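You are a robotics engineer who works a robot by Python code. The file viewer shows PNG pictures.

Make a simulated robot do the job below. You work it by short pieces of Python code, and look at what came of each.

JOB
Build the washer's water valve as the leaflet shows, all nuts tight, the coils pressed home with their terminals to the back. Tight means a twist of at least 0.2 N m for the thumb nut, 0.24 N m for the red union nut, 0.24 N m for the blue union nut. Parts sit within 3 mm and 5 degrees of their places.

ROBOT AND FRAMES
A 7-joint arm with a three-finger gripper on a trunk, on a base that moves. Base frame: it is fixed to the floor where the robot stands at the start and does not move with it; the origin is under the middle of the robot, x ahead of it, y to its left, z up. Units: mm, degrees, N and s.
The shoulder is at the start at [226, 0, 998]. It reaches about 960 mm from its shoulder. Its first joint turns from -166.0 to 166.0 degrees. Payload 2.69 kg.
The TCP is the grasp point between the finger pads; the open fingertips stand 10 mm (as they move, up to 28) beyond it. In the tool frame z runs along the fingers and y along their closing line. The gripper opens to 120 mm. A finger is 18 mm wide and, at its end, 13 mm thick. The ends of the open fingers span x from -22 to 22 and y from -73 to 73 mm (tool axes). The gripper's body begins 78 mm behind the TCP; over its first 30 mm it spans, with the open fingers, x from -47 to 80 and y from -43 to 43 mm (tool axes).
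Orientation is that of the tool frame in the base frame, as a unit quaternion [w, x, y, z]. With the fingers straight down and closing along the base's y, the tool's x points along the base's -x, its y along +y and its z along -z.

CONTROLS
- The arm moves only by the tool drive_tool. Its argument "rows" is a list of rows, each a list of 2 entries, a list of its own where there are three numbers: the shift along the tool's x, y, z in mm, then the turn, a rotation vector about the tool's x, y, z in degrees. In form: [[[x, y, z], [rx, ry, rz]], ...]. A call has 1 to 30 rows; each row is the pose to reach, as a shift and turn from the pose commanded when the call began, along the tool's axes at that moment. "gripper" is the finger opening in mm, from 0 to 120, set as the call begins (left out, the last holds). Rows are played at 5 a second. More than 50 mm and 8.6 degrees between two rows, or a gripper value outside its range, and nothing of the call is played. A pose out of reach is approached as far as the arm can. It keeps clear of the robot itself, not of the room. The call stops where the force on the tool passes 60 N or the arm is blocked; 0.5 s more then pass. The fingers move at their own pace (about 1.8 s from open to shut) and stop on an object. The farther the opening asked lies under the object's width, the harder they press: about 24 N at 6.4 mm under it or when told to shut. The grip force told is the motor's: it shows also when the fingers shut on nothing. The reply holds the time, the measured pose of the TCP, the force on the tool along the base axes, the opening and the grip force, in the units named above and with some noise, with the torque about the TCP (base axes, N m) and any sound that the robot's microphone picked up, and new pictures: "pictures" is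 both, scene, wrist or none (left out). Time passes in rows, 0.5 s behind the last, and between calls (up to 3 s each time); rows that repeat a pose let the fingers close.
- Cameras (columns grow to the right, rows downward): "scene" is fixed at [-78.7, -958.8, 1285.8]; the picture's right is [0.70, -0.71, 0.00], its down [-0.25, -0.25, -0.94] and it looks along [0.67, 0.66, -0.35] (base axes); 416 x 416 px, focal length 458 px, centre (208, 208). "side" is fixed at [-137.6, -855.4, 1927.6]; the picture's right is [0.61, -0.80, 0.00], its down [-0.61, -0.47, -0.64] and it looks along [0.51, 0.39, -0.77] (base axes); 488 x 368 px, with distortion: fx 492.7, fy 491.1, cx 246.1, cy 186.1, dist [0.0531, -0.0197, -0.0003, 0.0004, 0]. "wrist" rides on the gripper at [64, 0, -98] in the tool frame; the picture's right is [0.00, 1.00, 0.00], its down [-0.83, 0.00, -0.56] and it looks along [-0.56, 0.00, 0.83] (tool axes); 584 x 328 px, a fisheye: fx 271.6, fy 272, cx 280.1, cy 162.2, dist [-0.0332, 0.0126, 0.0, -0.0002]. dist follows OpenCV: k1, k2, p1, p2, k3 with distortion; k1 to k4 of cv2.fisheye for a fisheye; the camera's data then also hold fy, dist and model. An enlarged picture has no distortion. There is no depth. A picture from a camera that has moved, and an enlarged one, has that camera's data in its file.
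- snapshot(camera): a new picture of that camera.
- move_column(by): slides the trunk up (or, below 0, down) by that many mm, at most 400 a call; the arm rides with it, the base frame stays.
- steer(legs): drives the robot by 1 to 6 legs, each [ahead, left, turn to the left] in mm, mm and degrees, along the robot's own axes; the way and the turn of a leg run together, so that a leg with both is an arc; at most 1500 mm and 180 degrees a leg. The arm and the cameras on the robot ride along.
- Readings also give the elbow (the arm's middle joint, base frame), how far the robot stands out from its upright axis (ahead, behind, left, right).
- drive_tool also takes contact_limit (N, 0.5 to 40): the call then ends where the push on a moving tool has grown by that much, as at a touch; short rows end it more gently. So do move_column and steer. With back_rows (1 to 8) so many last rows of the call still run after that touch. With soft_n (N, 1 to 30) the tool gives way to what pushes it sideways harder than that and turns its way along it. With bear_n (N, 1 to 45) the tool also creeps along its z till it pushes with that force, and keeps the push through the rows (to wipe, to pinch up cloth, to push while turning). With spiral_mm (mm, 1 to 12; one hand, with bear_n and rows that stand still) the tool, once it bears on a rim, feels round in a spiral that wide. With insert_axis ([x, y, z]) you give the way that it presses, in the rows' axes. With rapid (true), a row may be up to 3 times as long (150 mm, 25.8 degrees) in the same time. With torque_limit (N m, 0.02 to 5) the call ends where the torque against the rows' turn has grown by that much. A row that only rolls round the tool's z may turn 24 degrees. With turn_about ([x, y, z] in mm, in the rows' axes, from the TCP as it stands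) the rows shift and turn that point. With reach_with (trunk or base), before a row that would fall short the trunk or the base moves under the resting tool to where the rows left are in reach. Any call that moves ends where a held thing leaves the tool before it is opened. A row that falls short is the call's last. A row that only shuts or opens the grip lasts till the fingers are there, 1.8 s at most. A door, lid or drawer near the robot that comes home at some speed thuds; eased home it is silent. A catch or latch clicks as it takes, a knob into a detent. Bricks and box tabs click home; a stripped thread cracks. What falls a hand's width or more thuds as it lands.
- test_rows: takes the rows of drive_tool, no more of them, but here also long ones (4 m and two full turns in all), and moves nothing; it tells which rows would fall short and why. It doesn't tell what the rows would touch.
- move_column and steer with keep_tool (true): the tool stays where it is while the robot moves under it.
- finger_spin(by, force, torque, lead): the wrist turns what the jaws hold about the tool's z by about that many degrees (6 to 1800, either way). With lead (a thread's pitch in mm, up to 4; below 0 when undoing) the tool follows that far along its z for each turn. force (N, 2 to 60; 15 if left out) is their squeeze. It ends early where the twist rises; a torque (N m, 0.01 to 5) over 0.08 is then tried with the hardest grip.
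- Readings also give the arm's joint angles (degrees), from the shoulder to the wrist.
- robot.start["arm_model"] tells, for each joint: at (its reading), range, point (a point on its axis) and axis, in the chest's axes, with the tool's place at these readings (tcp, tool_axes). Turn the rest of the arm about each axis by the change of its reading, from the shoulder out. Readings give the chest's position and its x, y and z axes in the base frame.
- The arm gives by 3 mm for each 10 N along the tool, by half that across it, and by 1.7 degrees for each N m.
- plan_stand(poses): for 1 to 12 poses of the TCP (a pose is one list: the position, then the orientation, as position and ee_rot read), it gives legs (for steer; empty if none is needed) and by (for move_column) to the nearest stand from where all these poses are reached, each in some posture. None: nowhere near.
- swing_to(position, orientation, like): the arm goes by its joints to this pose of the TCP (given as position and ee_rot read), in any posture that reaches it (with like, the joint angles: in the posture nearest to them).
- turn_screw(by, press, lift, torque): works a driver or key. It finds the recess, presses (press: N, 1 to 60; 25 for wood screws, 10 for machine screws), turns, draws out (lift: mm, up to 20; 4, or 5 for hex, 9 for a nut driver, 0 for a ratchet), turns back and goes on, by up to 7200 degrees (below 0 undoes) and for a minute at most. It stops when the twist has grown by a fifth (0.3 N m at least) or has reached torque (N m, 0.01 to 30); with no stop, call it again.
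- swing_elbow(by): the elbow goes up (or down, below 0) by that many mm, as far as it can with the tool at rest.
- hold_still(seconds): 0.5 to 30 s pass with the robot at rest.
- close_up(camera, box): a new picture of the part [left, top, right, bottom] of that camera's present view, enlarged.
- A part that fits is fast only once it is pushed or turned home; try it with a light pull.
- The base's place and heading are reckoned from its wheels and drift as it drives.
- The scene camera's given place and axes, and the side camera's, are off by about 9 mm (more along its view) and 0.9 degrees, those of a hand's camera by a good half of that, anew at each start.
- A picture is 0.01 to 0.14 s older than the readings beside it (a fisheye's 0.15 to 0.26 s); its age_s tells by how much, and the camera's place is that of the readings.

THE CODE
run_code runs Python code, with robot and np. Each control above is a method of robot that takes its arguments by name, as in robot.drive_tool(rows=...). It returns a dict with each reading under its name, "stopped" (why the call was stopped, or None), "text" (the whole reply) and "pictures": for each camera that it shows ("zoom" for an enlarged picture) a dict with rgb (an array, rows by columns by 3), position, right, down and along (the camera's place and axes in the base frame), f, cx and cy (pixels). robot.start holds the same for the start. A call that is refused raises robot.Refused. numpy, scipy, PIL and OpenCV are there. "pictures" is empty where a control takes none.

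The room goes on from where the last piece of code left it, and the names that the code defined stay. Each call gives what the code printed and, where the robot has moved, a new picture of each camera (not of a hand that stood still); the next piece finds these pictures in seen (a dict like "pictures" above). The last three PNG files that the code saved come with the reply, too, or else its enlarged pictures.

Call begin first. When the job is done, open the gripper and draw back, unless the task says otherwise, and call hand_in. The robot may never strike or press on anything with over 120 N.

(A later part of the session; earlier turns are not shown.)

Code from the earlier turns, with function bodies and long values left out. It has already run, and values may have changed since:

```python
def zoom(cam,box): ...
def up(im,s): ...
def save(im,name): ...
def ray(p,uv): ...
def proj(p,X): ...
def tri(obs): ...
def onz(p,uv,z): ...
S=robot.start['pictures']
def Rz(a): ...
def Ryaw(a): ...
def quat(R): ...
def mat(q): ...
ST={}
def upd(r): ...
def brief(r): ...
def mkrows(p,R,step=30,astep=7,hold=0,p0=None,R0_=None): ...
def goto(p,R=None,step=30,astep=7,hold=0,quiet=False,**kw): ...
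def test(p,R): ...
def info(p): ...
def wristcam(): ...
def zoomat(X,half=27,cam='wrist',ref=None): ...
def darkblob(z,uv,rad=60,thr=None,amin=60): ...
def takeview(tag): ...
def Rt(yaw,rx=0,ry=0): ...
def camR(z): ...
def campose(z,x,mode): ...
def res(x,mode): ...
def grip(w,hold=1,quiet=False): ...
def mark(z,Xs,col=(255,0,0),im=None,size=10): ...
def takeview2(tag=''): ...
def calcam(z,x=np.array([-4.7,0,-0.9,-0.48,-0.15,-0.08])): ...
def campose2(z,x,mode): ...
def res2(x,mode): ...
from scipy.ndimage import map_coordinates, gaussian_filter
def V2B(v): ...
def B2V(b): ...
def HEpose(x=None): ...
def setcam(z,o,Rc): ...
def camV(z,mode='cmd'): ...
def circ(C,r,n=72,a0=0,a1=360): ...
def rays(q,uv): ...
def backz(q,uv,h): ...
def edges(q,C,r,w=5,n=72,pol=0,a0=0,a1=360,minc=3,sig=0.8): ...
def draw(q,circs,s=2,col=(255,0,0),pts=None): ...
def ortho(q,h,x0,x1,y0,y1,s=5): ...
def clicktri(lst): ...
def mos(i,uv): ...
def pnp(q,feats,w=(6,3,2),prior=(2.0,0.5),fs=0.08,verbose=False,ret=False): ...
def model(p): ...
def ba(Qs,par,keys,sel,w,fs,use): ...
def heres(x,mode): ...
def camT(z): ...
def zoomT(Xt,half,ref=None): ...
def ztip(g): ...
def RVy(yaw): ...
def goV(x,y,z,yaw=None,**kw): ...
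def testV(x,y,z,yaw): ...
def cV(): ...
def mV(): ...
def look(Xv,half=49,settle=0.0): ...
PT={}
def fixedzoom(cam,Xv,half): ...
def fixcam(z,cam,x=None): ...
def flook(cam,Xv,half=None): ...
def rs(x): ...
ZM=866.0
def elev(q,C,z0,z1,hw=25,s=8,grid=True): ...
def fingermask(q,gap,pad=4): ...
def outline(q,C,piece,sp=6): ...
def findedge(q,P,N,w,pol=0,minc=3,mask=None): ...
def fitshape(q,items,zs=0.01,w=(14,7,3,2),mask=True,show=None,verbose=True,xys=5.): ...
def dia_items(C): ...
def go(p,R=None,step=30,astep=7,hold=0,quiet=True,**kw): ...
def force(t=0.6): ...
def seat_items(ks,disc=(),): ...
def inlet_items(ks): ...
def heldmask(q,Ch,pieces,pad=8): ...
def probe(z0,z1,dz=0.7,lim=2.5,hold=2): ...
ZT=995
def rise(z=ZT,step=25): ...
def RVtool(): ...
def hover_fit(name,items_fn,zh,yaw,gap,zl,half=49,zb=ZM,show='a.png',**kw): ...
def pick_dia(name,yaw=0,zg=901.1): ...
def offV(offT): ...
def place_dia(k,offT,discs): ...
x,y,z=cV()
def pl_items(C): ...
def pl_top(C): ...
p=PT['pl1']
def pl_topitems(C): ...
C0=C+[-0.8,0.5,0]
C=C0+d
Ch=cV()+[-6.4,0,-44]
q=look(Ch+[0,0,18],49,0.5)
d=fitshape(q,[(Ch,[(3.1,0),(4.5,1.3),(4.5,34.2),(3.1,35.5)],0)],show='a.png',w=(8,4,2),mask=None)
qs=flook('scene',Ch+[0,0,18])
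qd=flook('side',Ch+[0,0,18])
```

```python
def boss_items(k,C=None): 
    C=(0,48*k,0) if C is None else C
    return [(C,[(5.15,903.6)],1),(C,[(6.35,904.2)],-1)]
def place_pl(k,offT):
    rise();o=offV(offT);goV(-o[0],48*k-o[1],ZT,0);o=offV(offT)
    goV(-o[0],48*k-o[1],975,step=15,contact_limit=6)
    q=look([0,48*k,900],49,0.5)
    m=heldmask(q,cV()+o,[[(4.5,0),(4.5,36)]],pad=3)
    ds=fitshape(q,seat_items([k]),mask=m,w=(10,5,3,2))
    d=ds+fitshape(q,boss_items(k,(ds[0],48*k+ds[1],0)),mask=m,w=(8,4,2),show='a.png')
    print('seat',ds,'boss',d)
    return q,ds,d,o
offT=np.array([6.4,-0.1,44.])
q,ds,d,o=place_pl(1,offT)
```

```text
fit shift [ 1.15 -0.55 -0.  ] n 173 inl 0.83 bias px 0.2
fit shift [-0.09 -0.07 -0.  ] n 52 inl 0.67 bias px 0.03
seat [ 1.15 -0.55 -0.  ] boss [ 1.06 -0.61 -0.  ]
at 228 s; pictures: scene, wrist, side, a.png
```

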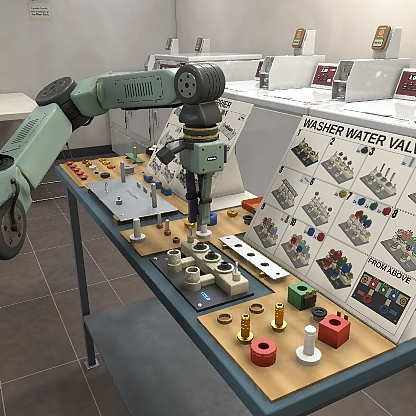

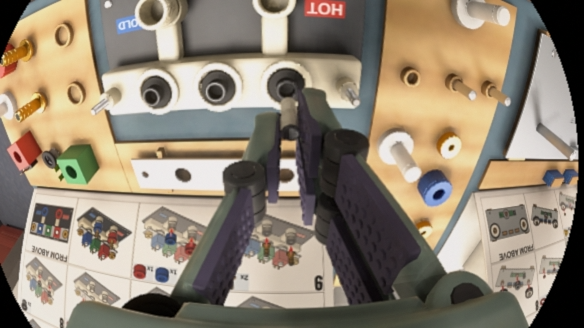

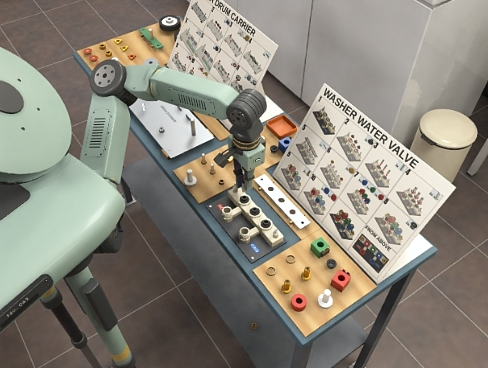

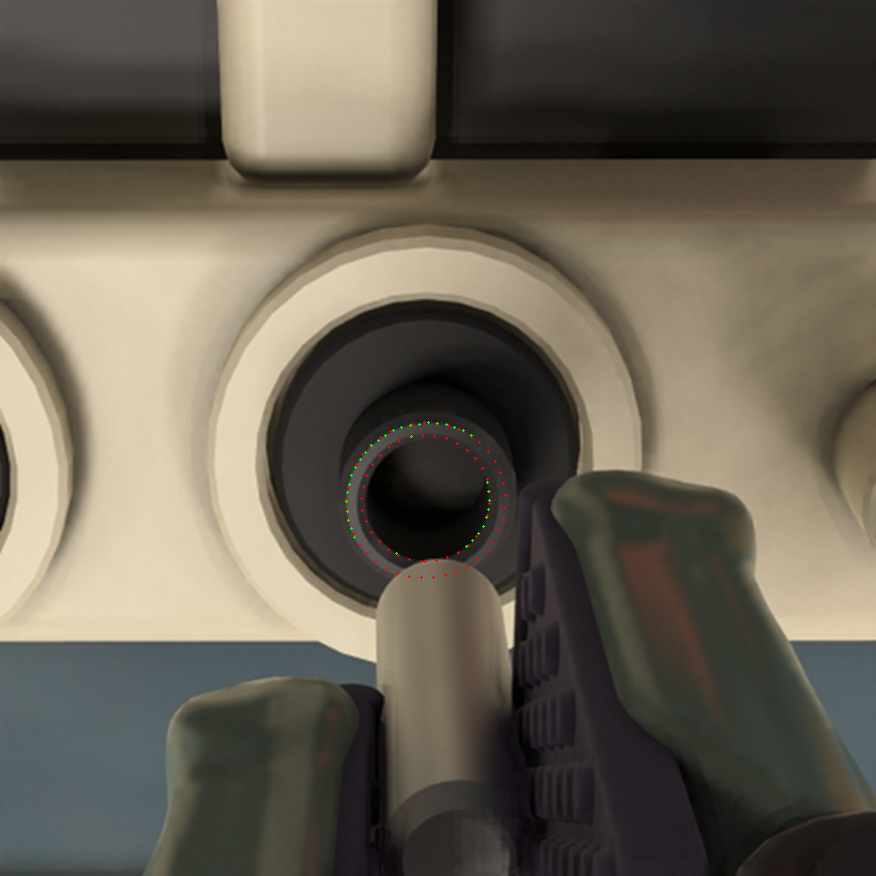

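```python
def insert_pl(k,d,o):
    goV(d[0]-o[0],48*k+d[1]-o[1],951.5,step=6,contact_limit=4)
    q=look([0,48*k,905],49,0.5)
    m=heldmask(q,cV()+o,[[(4.5,0),(4.5,36)]],pad=3)
    ds=fitshape(q,[((C[0]+d[0],C[1]+d[1],C[2]),pc,pl) for C,pc,pl in seat_items([k])],mask=m,w=(6,3,2),show='a.png')
    return probe(949,936,1.0)
d[1]+=0.1
z,F=insert_pl(1,d,o)
q=look([0,48,905],49,0.5);save(up(q['rgb'],1.5),'b.png')
```

```text
fit shift [-0.24  0.07 -0.  ] n 145 inl 0.72 bias px -0.14
z 949.0 meas 949.4 F [ 0.8  0.1 -0.7]
z 948.0 meas 947.9 F [-0.1  0.3 -0.6]
z 947.0 meas 947.1 F [ 1.1  0.2 -0.6]
z 946.0 meas 945.5 F [ 0.3 -0.5 -0.3]
z 945.0 meas 945.2 F [ 0.2 -0.3 -0.8]
z 944.0 meas 943.9 F [ 0.2 -0.2 -0.4]
z 943.0 meas 941.9 F [ 0.6 -0.1  0. ]
z 942.0 meas 941.6 F [ 0.1 -0.7 -0.9]
z 941.0 meas 940.9 F [ 0.5 -0.  -0.1]
z 940.0 meas 939.5 F [ 0.3 -0.  -1.3]
z 939.0 meas 939.0 F [-0.6 -0.2  2.1]
z 938.0 meas 938.1 F [0.6 0.1 2.7]
at 240 s; pictures: scene, wrist, side, a.png, b.png
```

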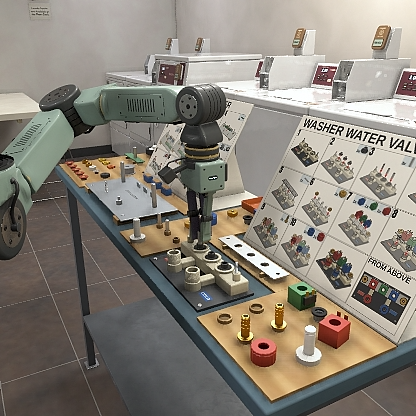

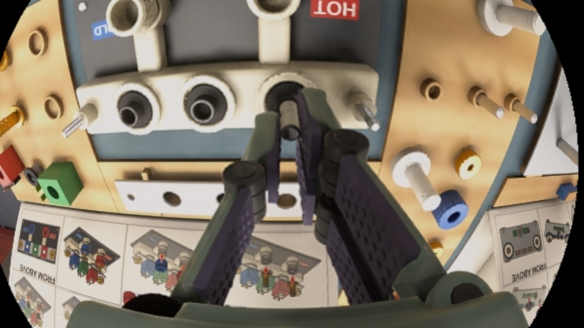

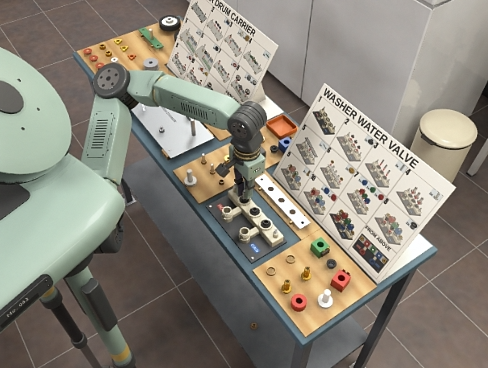

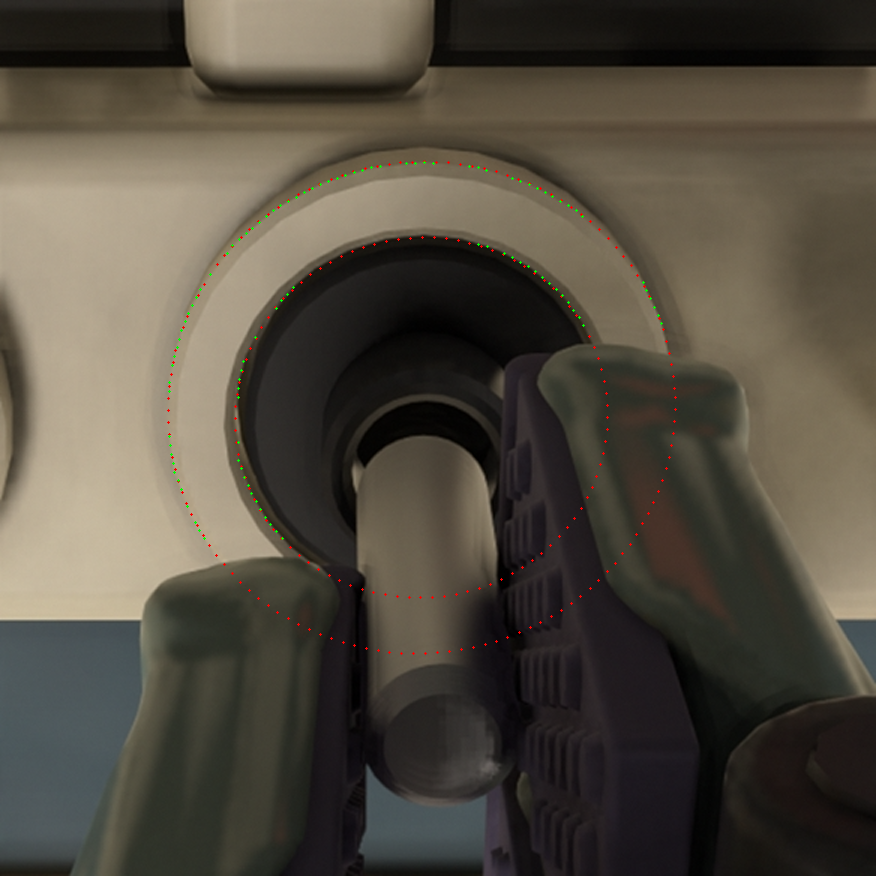

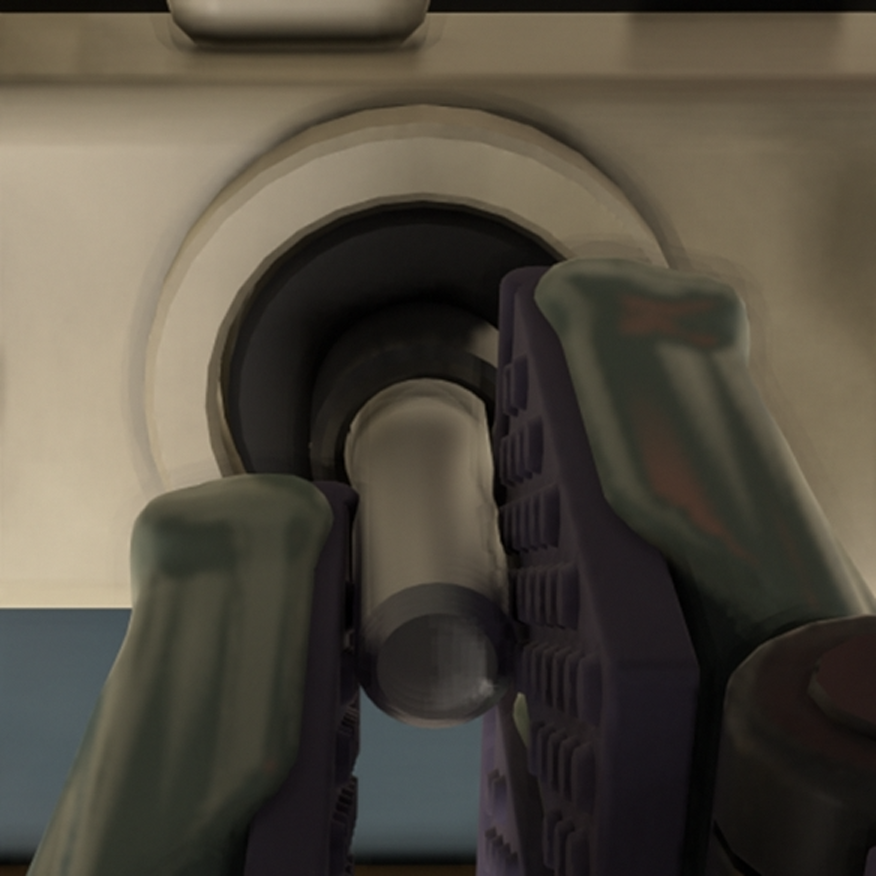

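```python
def release(zr,gap,zup,step=10):
    x,y,z=cV();goV(x,y,zr,step=4);grip(gap,3,quiet=True);goV(x,y,zup,step=step)
def pick_pl(name):
    p=PT[name];rise();goV(p[0]+6.0,p[1]+.3,ZT,0,gripper=24);goV(p[0]+6.0,p[1]+.3,940,step=15,contact_limit=6)
    q=look([p[0],p[1],888],49,0.5);C=np.array([p[0]-0.3,p[1]+.3,ZM+1])
    C=C+fitshape(q,pl_topitems(C),show='a.png',w=(12,6,3,2));print(C,ST['r']['elbow'])
    goV(C[0]+6.4,C[1],911,step=8,contact_limit=4)
    grip(5.5,3)
    goV(C[0]+6.4,C[1],945,step=6);brief(ST['r'])
    Ch=cV()+[-6.4,0,-44];q=look(Ch+[0,0,18],49,0.5)
    d=fitshape(q,[(Ch,[(3.1,0),(4.4,1.3),(4.4,34.2),(3.1,35.5)],0)],show='b.png',w=(8,4,2),mask=None)
    return RVtool().T@(Ch+d-cV())
release(939,22,985)
offT=pick_pl('pl2');print(offT)
```

```text
fit shift [-0.67 -0.9   0.  ] n 65 inl 0.63 bias px -0.17
[ -6.31 197.69 867.  ] [372.4, 84.7, 1102.7]
t 251.1 p [552.0, -224.2, 909.6] F [-0.3, 0.0, 0.1] M [0.0, -0.02, 0.0] gap 8.7 gf 17.8 stop None
t 252.7 p [551.7, -223.6, 944.7] F [0.6, -0.4, 0.3] M [0.01, -0.03, -0.01] gap 8.7 gf 17.6 stop None
fit shift [-0.18  0.04 -0.  ] n 64 inl 0.75 bias px 0.07
[ 6.58  0.04 44.  ]
at 253 s; pictures: scene, wrist, side, a.png, b.png
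```

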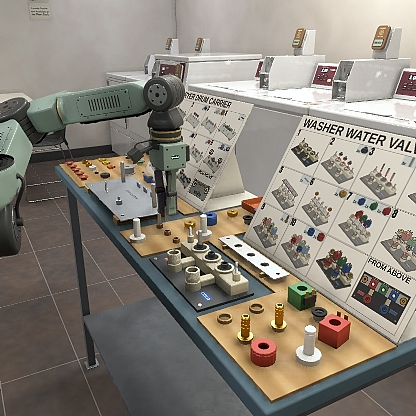

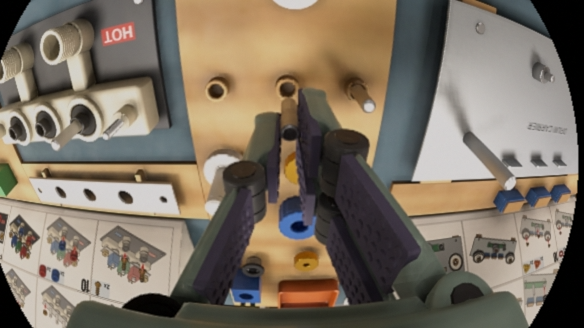

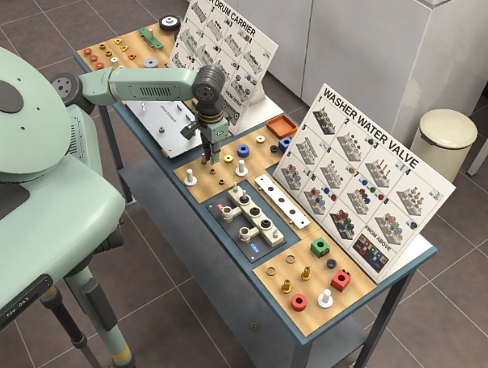

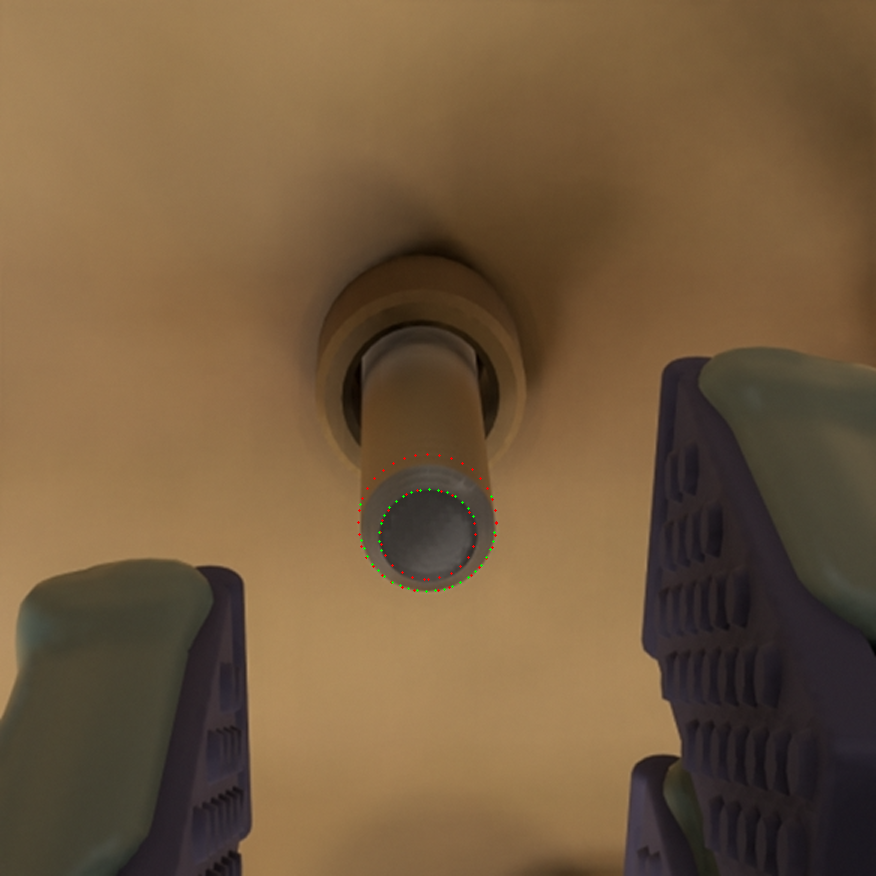

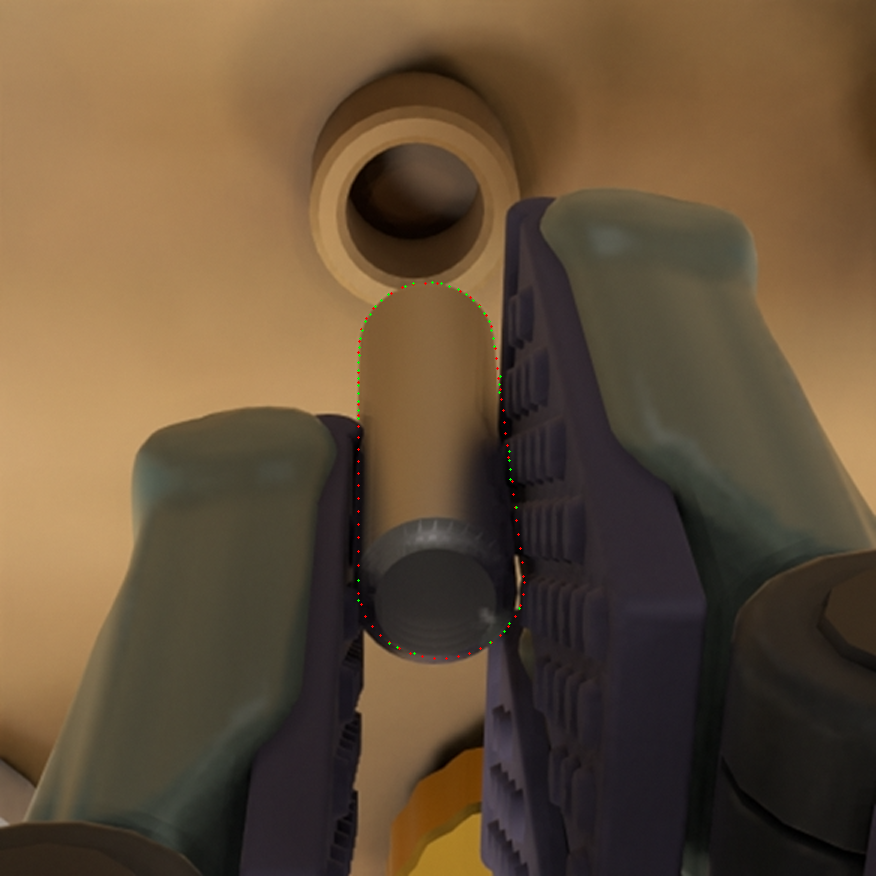

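```python
def boss_items(k,C=None): 
    C=(0,48*k,0) if C is None else C
    return [(C,[(5.05,903.6)],1),(C,[(6.35,904.2)],-1)]
offT=np.array([6.45,0.04,44])
q,ds,d,o=place_pl(0,offT)
if np.linalg.norm(d-ds)<1.0:
    z,F=insert_pl(0,d,o)
    q=look([0,0,905],49,0.5);save(up(q['rgb'],1.5),'b.png')
```

```text
fit shift [ 0.55 -0.2  -0.  ] n 172 inl 0.78 bias px 0.36
fit shift [-0.2   0.58  0.  ] n 54 inl 0.76 bias px -0.08
seat [ 0.55 -0.2  -0.  ] boss [ 0.36  0.39 -0.  ]
fit shift [ 0.08 -0.04  0.  ] n 87 inl 0.55 bias px -0.06
z 949.0 meas 948.1 F [ 0.7  0.  -0.5]
z 948.0 meas 948.6 F [-0.3 -0.1 -1.2]
z 947.0 meas 947.0 F [ 0.  -0.1 -0.9]
z 946.0 meas 947.0 F [ 0.2  0.7 -0.8]
z 945.0 meas 944.5 F [ 0.5 -0.2 -1.1]
z 944.0 meas 943.4 F [ 0.   0.9 -0.1]
z 943.0 meas 941.6 F [ 0.1  1.  -1.3]
z 942.0 meas 942.6 F [ 0.4 -0.3 -0.9]
z 941.0 meas 941.0 F [ 0.1 -0.2 -1.5]
z 940.0 meas 940.6 F [ 0.1 -0.1 -1.1]
z 939.0 meas 940.4 F [0.3 0.2 0.8]
z 938.0 meas 940.2 F [1.3 0.3 1.6]
z 937.0 meas 940.1 F [0.4 0.3 4.5]
at 270 s; pictures: scene, wrist, side, a.png, b.png
```

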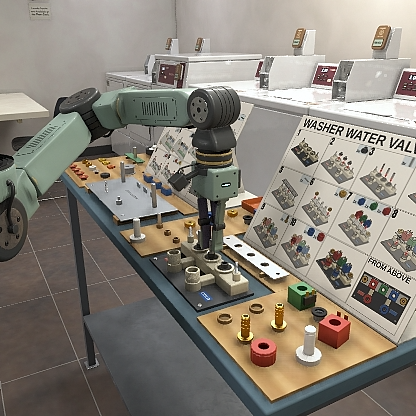

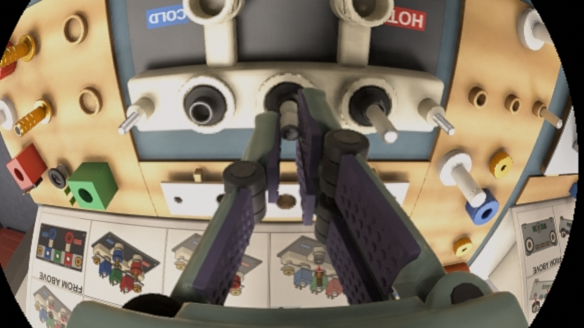

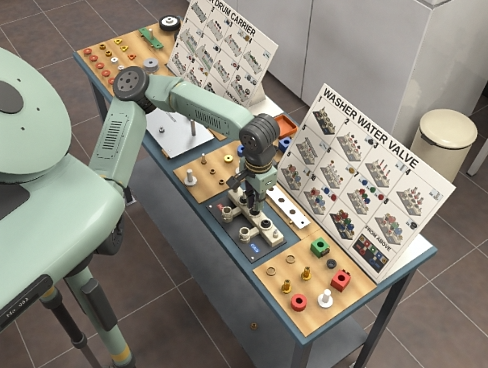

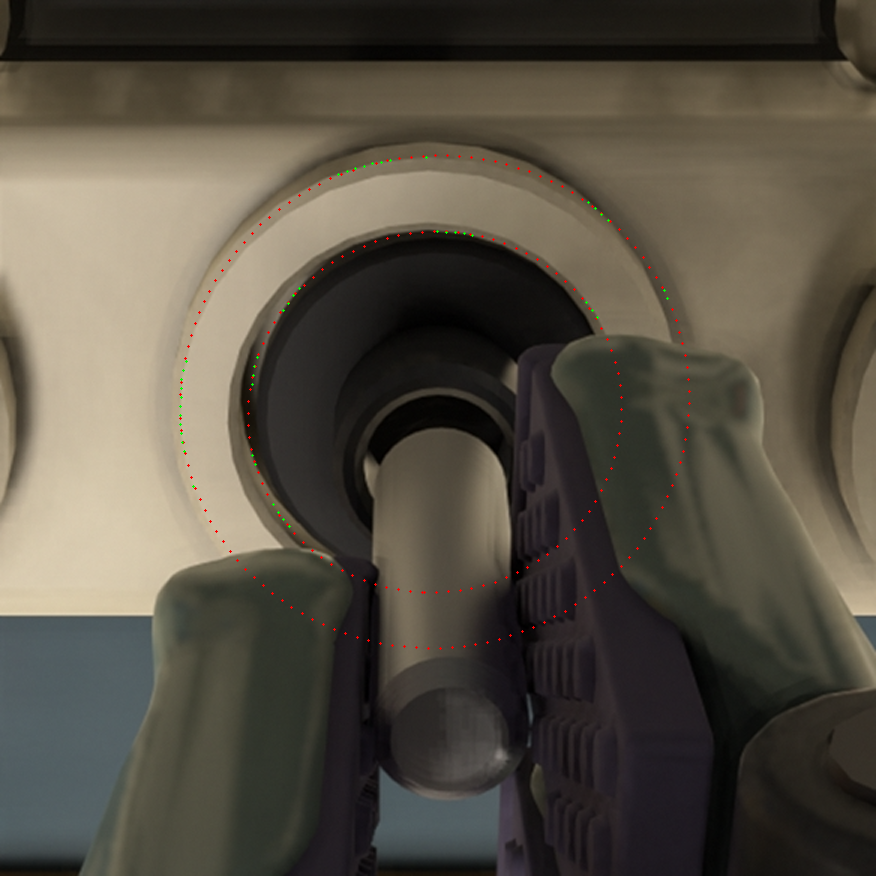

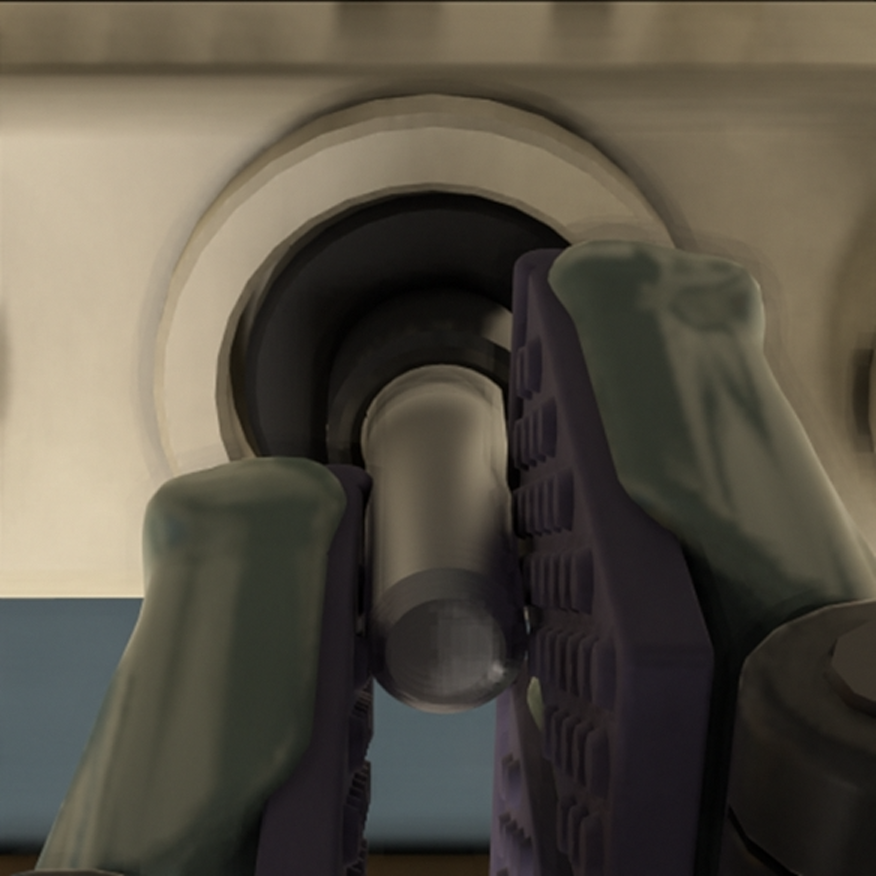

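```python
release(939,22,985)
offT=pick_pl('pl3');print(offT)
import shutil;shutil.copy('b.png','c.png')
if abs(ST['r']['finger_gap']-8.7)<0.8 and abs(offT[0]-6.5)<0.7:
    q,ds,d,o=place_pl(-1,offT-[0.1,0,0])
    if np.linalg.norm(d-ds)<1.2:
        z,F=insert_pl(-1,d,o)
        q=look([0,-48,905],49,0.5);save(up(q['rgb'],1.5),'b.png')
```

```text
fit shift [-0.45 -0.7   0.  ] n 64 inl 0.64 bias px -0.18
[ -6.19 245.21 867.  ] [351.5, 100.8, 1088.2]
t 281.9 p [567.4, -178.4, 910.4] F [-0.2, -0.1, 0.0] M [0.01, -0.02, 0.01] gap 8.6 gf 15.3 stop None
t 283.4 p [565.7, -178.2, 943.8] F [1.2, -0.8, 0.1] M [0.0, -0.01, -0.01] gap 8.6 gf 15.7 stop None
fit shift [0.46 0.04 0.  ] n 57 inl 0.68 bias px -0.23
[ 5.94  0.04 44.  ]
fit shift [ 0.89  0.26 -0.  ] n 161 inl 0.8 bias px 0.23
fit shift [ 0.27 -0.29  0.  ] n 53 inl 0.72 bias px -0.04
seat [ 0.89  0.26 -0.  ] boss [ 1.16 -0.03 -0.  ]
fit shift [-0.48  0.2  -0.  ] n 107 inl 0.73 bias px 0.07
z 949.0 meas 948.6 F [-0.7  0.9 -1.1]
z 948.0 meas 947.5 F [-0.6 -0.5 -0.7]
z 947.0 meas 946.8 F [ 0.   1.5 -0.5]
z 946.0 meas 945.5 F [-0.6  0.  -0.9]
z 945.0 meas 945.9 F [ 0.   0.9 -2. ]
z 944.0 meas 943.2 F [ 0.2 -0.2  0.1]
z 943.0 meas 942.6 F [-0.7  0.4 -0.3]
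z 942.0 meas 942.2 F [ 0.1  0.  -0.3]
z 941.0 meas 941.1 F [-0.7  0.3 -1.7]
z 940.0 meas 938.5 F [ 0.2  1.3 -1.2]
z 939.0 meas 938.4 F [-0.4  1.   1.9]
z 938.0 meas 938.1 F [-0.2  0.9  3.9]
at 301 s; pictures: scene, wrist, side, c.png, a.png, b.png
```

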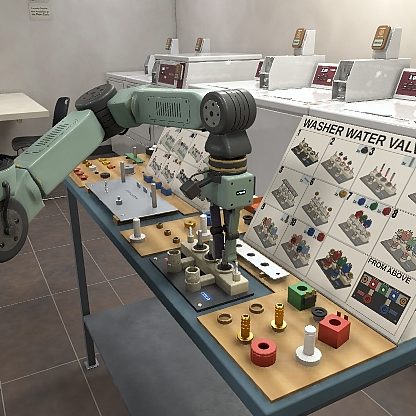

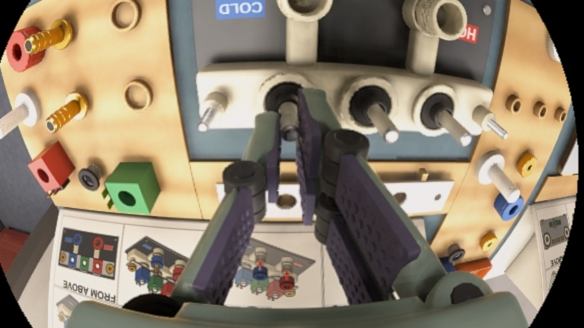

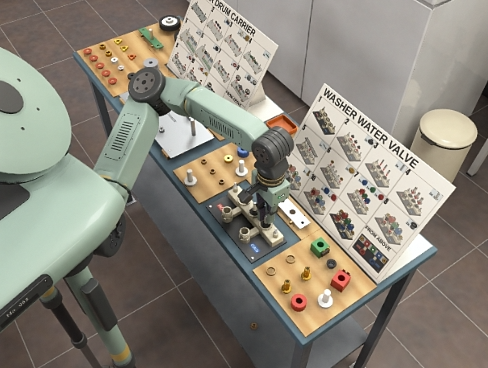

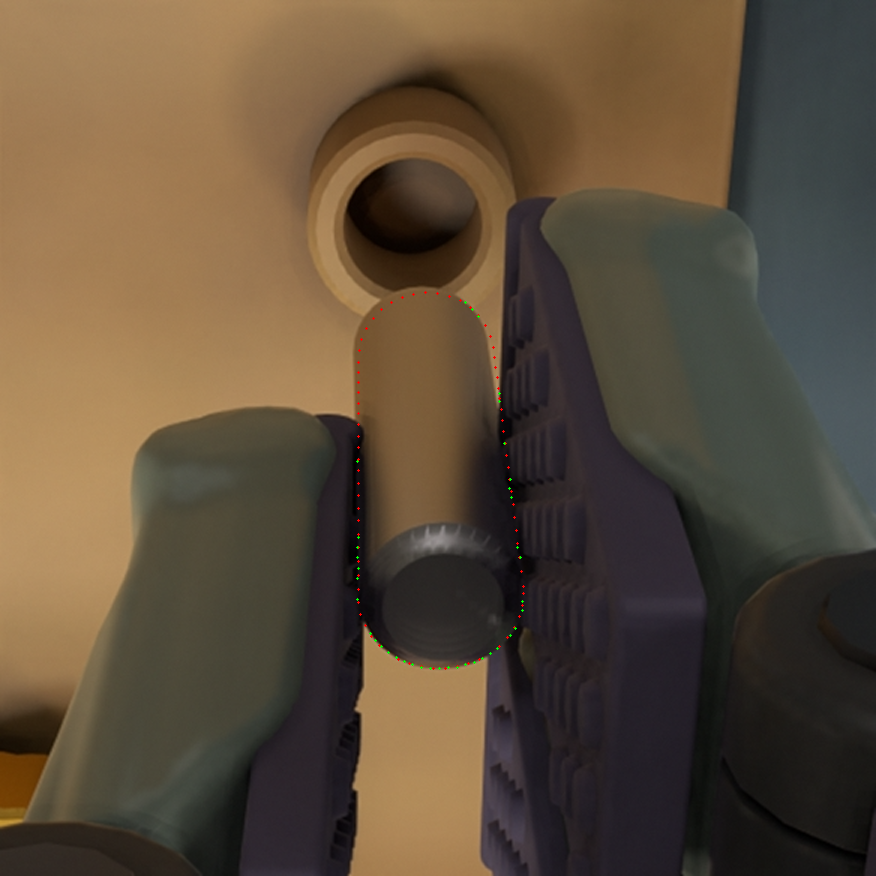

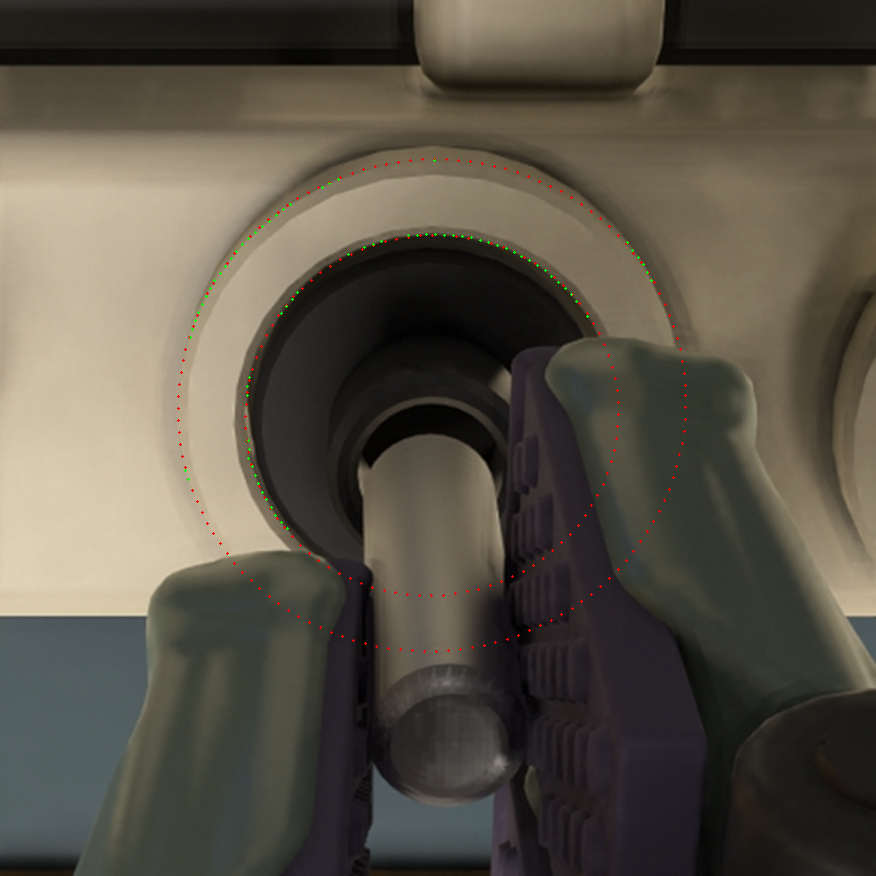

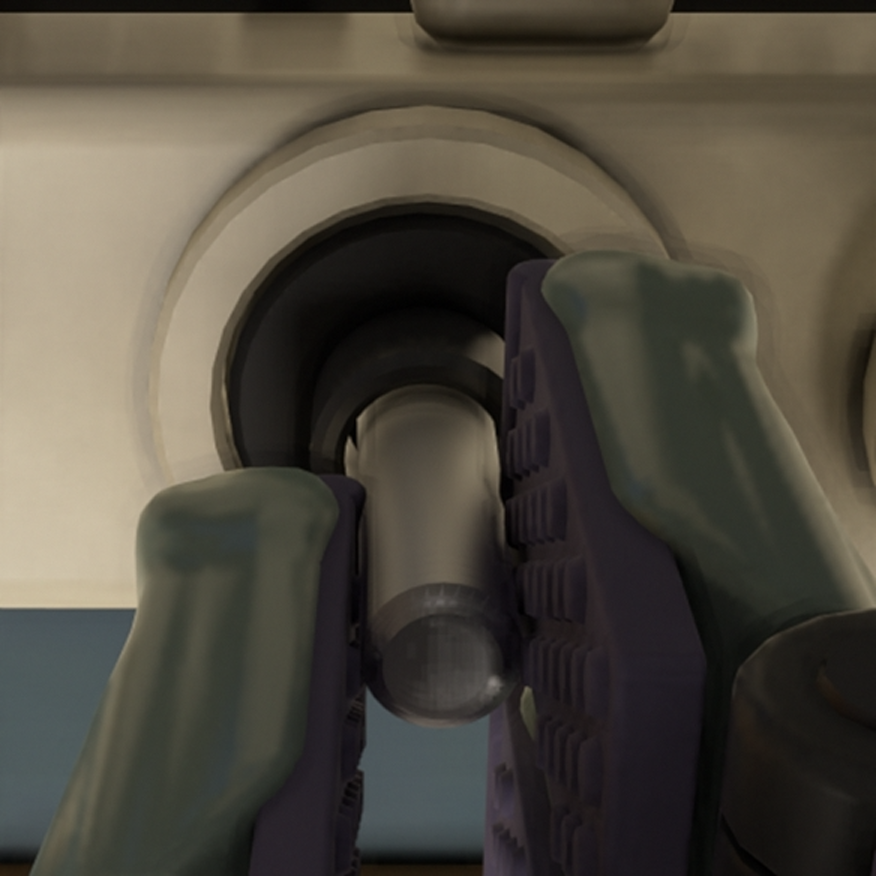

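```python
release(939,22,985)
goV(-10,0,1000,0,gripper=100,hold=4)
q=look([-10,0,905],85,0.5)
d=fitshape(q,seat_items([-1,0,1])+inlet_items([1,-1]),w=(6,3,2),zs=1);print(d)
PLT={}
for k in(-1,0,1):
    qq=look([0,48*k,915],49);C=np.array([0,48*k,894.8])+d
    b=fitshape(qq,pl_topitems(C),w=(10,5,3,2),verbose=False);PLT[k]=b;print(k,b)
save(np.hstack([elev(flook('scene',(0,48*k,912)),(0,48*k,0),885,940,22,10) for k in(1,0,-1)]),'c.png')
ZT=1012
def tube_items(C): return [(C,[(17.5,0.3),(17.5,8.0),(17.0,8.6)],0),(C,[(6.0,49.6)],0)]
C,q=hover_fit('tubeB',tube_items,955,0,30,885,half=60,zb=ZM+1,w=(10,5,3,2));print(C)
```

```text
fit shift [ 1.01  0.44 -0.09] n 348 inl 0.79 bias px 0.28
[ 1.01  0.44 -0.09]
-1 [ 0.4  -0.22 -0.  ]
0 [ 0.25  0.43 -0.  ]
1 [0.6  0.11 0.  ]
fit shift [-0.89 -1.23 -0.  ] n 126 inl 0.93 bias px 0.16
[ 61.15 149.26 867.  ]
at 310 s; pictures: scene, wrist, side, c.png, a.png
```

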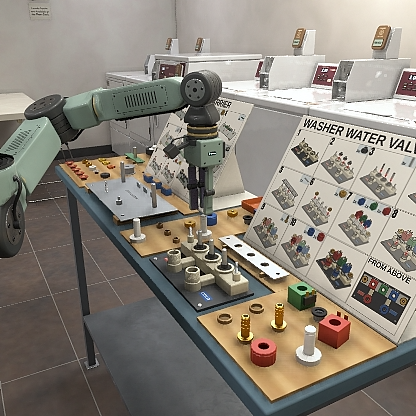

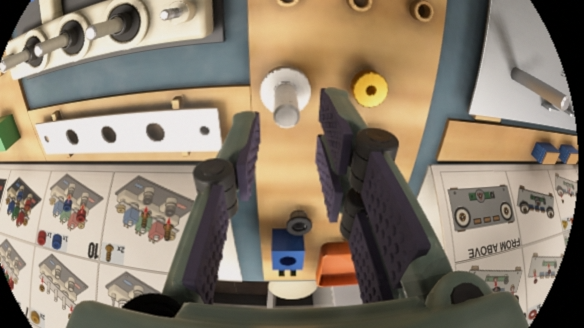

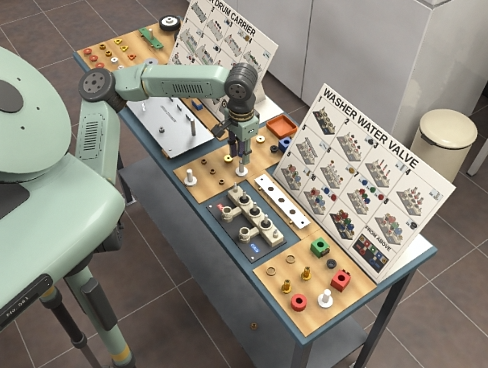

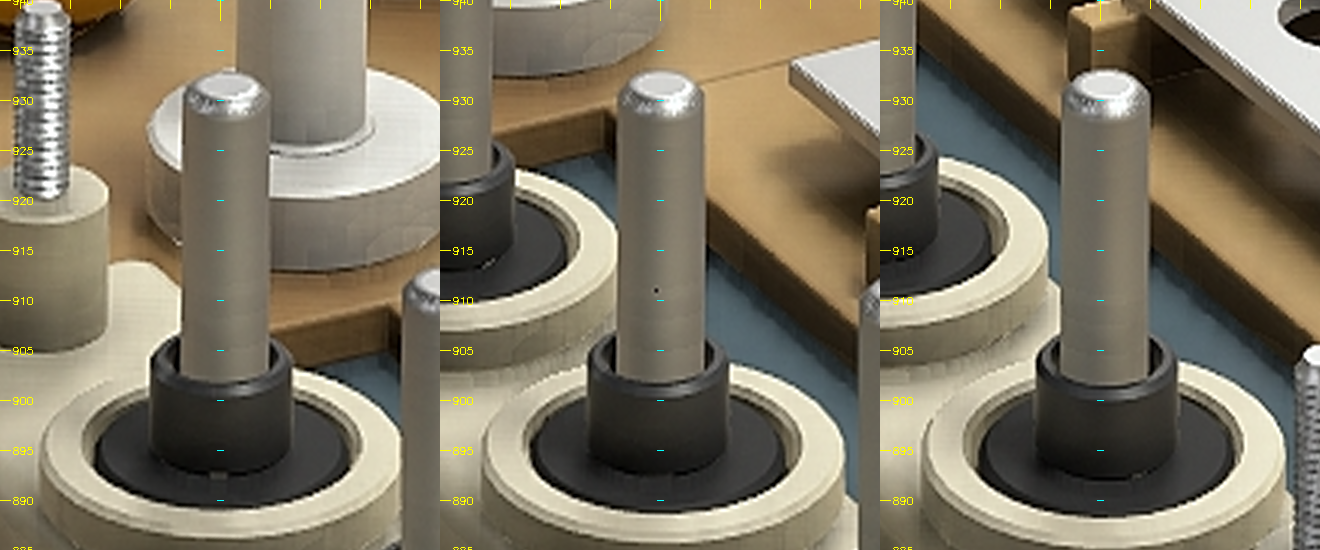

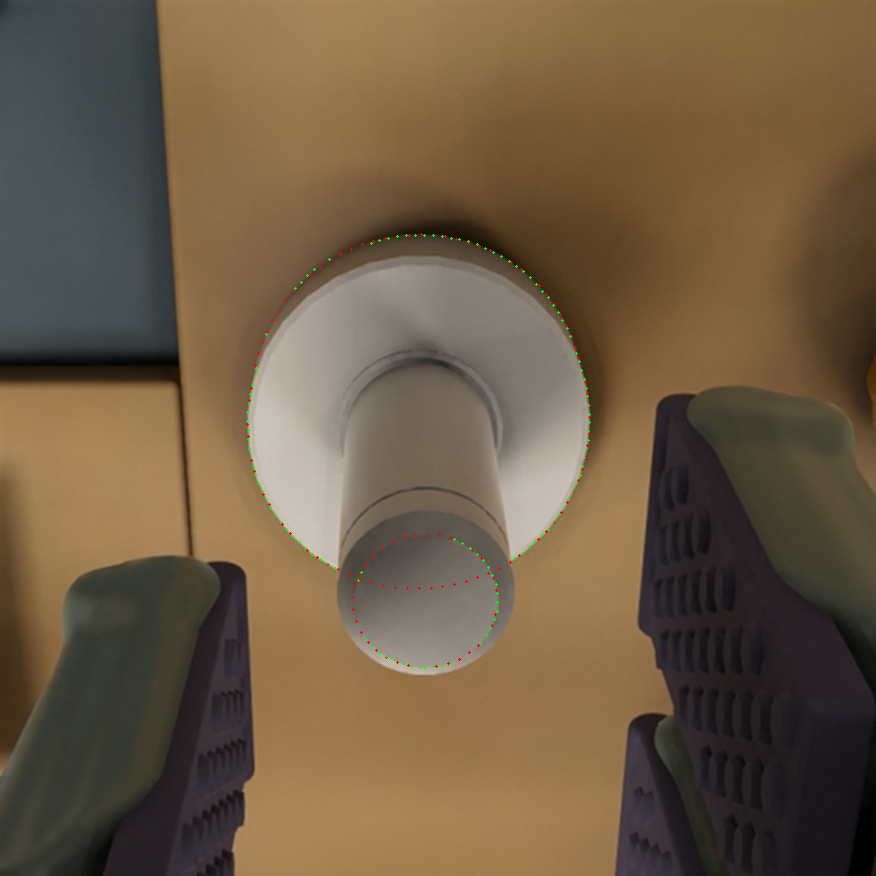

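```python
def grasp_tube(C):
    goV(C[0],C[1]-0.5,917,step=8,contact_limit=4)
    grip(9.5,3)
    goV(C[0],C[1]-0.5,950,step=8);brief(ST['r'])
    Ch=cV()+[0,0.5,-50];q=look(Ch+[0,0,22],60,0.5)
    d=fitshape(q,tube_items(Ch),show='b.png',w=(8,4,2))
    d1=fitshape(q,tube_items(Ch)[:1],w=(8,4,2));d2=fitshape(q,tube_items(Ch)[1:],w=(8,4,2))
    return RVtool().T@(Ch+d1-cV())
offT=grasp_tube(C);print(offT)
Ch=cV()+offV(offT)
save(np.hstack([elev(flook(c,Ch+[0,0,18]),Ch,Ch[2]-15,Ch[2]+55,30,8) for c in('scene','side')]),'a.png')
```

```text
t 312.9 p [594.3, -288.9, 916.1] F [-0.4, 0.8, 0.9] M [-0.02, 0.02, -0.01] gap 13.6 gf 14.4 stop None
t 314.4 p [593.9, -290.6, 950.0] F [-0.4, -0.1, -0.4] M [-0.01, 0.02, -0.01] gap 13.6 gf 13.8 stop None
fit shift [1.19 0.06 0.  ] n 70 inl 0.76 bias px -0.15
fit shift [0.92 0.26 0.  ] n 45 inl 1.0 bias px 0.02
fit shift [1.21 0.05 0.  ] n 34 inl 1.0 bias px -0.09
[-0.92  0.76 50.  ]
at 315 s; pictures: scene, wrist, side, b.png, a.png
```

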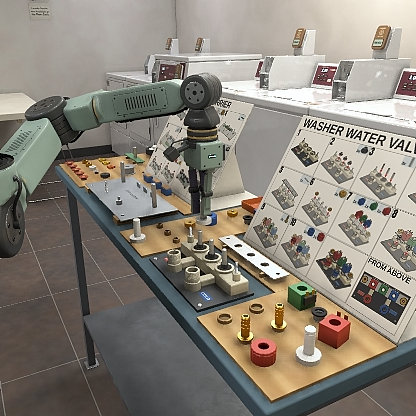

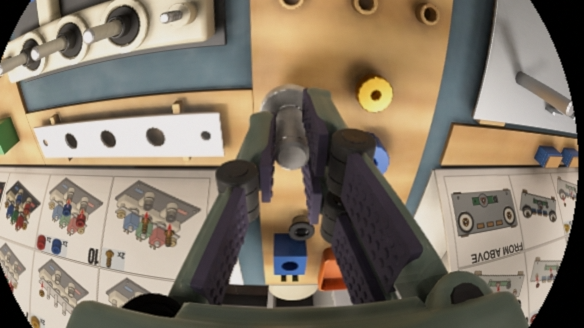

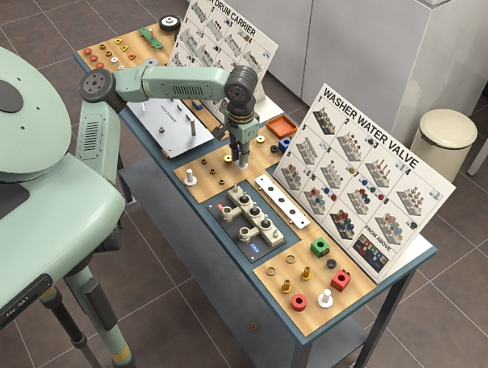

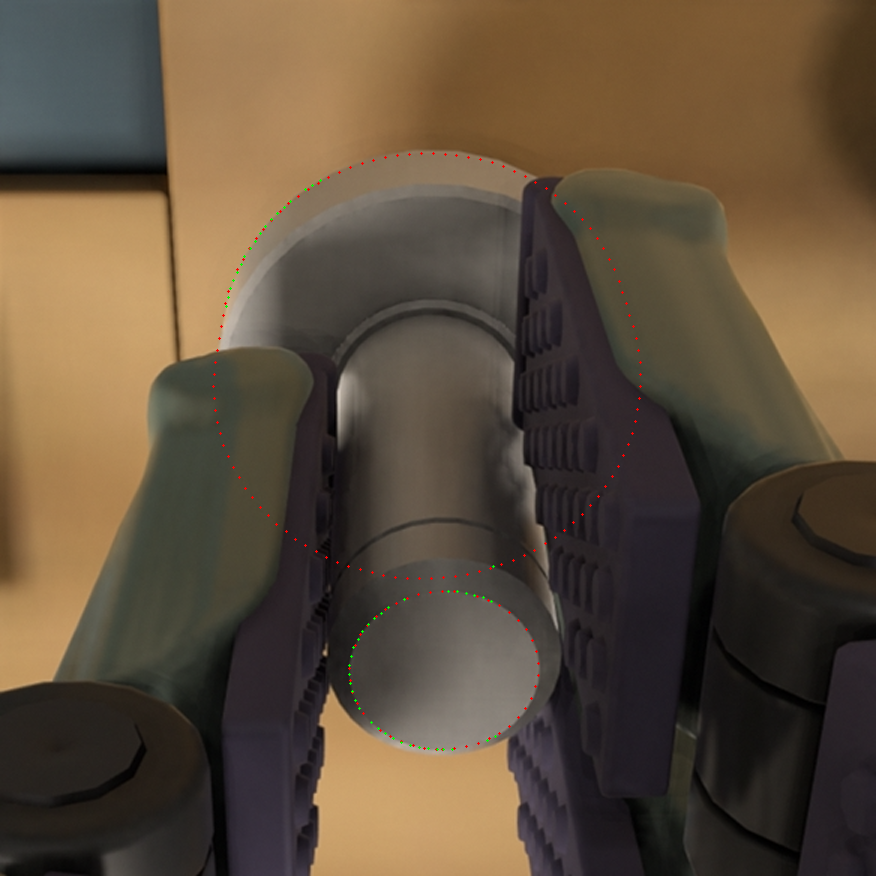

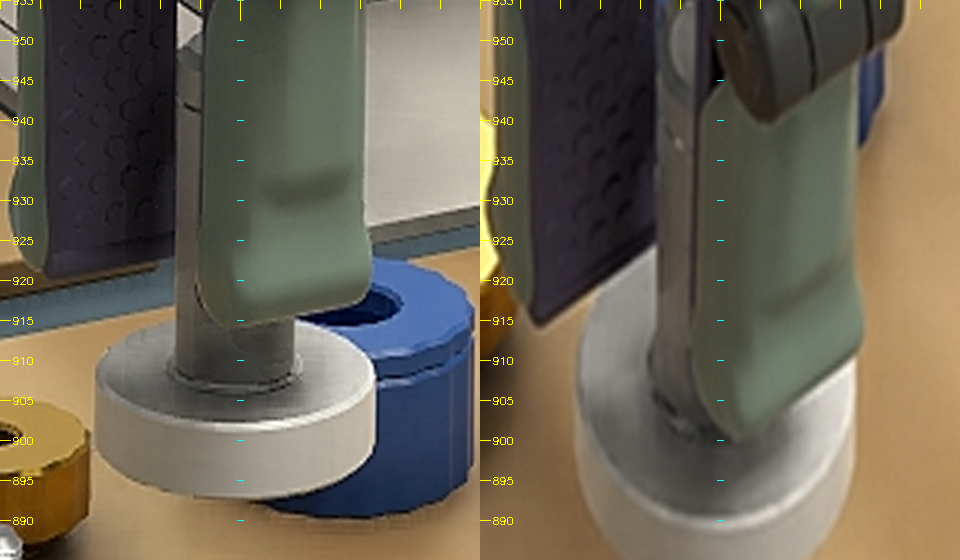

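```python
def faceyaw(x,y):
    c=fixcam(S['scene'],'scene')['position'];return np.degrees(np.arctan2(y-c[1],x-c[0]))-90
def rowedges(im,s,hw,z1,zs,thr=12):
    G=gaussian_filter(im.astype(np.float32),(3,1.2,0))
    for zz in zs:
        r=G[int((z1-zz)*s)];g=np.linalg.norm(r[2:]-r[:-2],axis=1)
        pk=[i for i in range(1,len(g)-1) if g[i]>thr and g[i]>=g[i-1] and g[i]>g[i+1]]
        print(zz,[(round((i+1+0.5*(g[i-1]-g[i+1])/(g[i-1]-2*g[i]+g[i+1]))/s-hw,2),int(g[i])) for i in pk])
rise(1012);yw=faceyaw(0,48);print(yw)
goV(0,48,1012,yw,hold=3)
T=cV();qs=flook('scene',T+[0,0,-30])
im=elev(qs,T,T[2]-65,T[2]+10,30,10,grid=False);rowedges(im,10,30,T[2]+10,[T[2]-15,T[2]-20,T[2]-36,T[2]-46],thr=8)
save(elev(qs,T,T[2]-65,T[2]+10,30,10),'a.png')
```

```text
-26.566432723466683
997.0 [(np.float32(-28.9), 52), (np.float32(-28.48), 29), (np.float32(-28.09), 32), (np.float32(-22.92), 16), (np.float32(-22.45), 92), (np.float32(-21.99), 14), (np.float32(-21.14), 19), (np.float32(-9.45), 54), (np.float32(-9.02), 16), (np.float32(9.33), 9), (np.float32(10.22), 20), (np.float32(10.71), 77), (np.float32(11.33), 17), (np.float32(21.97), 16), (np.float32(22.42), 71), (np.float32(22.91), 8), (np.float32(23.59), 12), (np.float32(24.01), 26), (np.float32(24.44), 8)]
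992.0 [(np.float32(-26.29), 27), (np.float32(-25.04), 13), (np.float32(-22.62), 12), (np.float32(-22.04), 15), (np.float32(-21.05), 18), (np.float32(-10.31), 10), (np.float32(-9.85), 45), (np.float32(9.49), 13), (np.float32(10.42), 29), (np.float32(10.89), 97), (np.float32(16.61), 8), (np.float32(22.39), 32), (np.float32(23.6), 54), (np.float32(24.07), 8)]
976.0 [(np.float32(-14.01), 8), (np.float32(-6.89), 16), (np.float32(-6.43), 72), (np.float32(-5.16), 9), (np.float32(5.22), 11), (np.float32(5.78), 17), (np.float32(8.2), 14), (np.float32(8.66), 17), (np.float32(13.46), 10), (np.float32(15.35), 13), (np.float32(15.99), 9)]
966.0 [(np.float32(-28.93), 29), (np.float32(-17.12), 11), (np.float32(-16.63), 58), (np.float32(-15.99), 21), (np.float32(-5.11), 8), (np.float32(1.37), 10), (np.float32(2.68), 9), (np.float32(8.33), 12), (np.float32(9.98), 9), (np.float32(17.96), 16), (np.float32(18.42), 86), (np.float32(19.13), 27), (np.float32(19.84), 13), (np.float32(20.15), 11), (np.float32(20.72), 26), (np.float32(23.69), 10)]
at 317 s; pictures: scene, wrist, side, a.png
```

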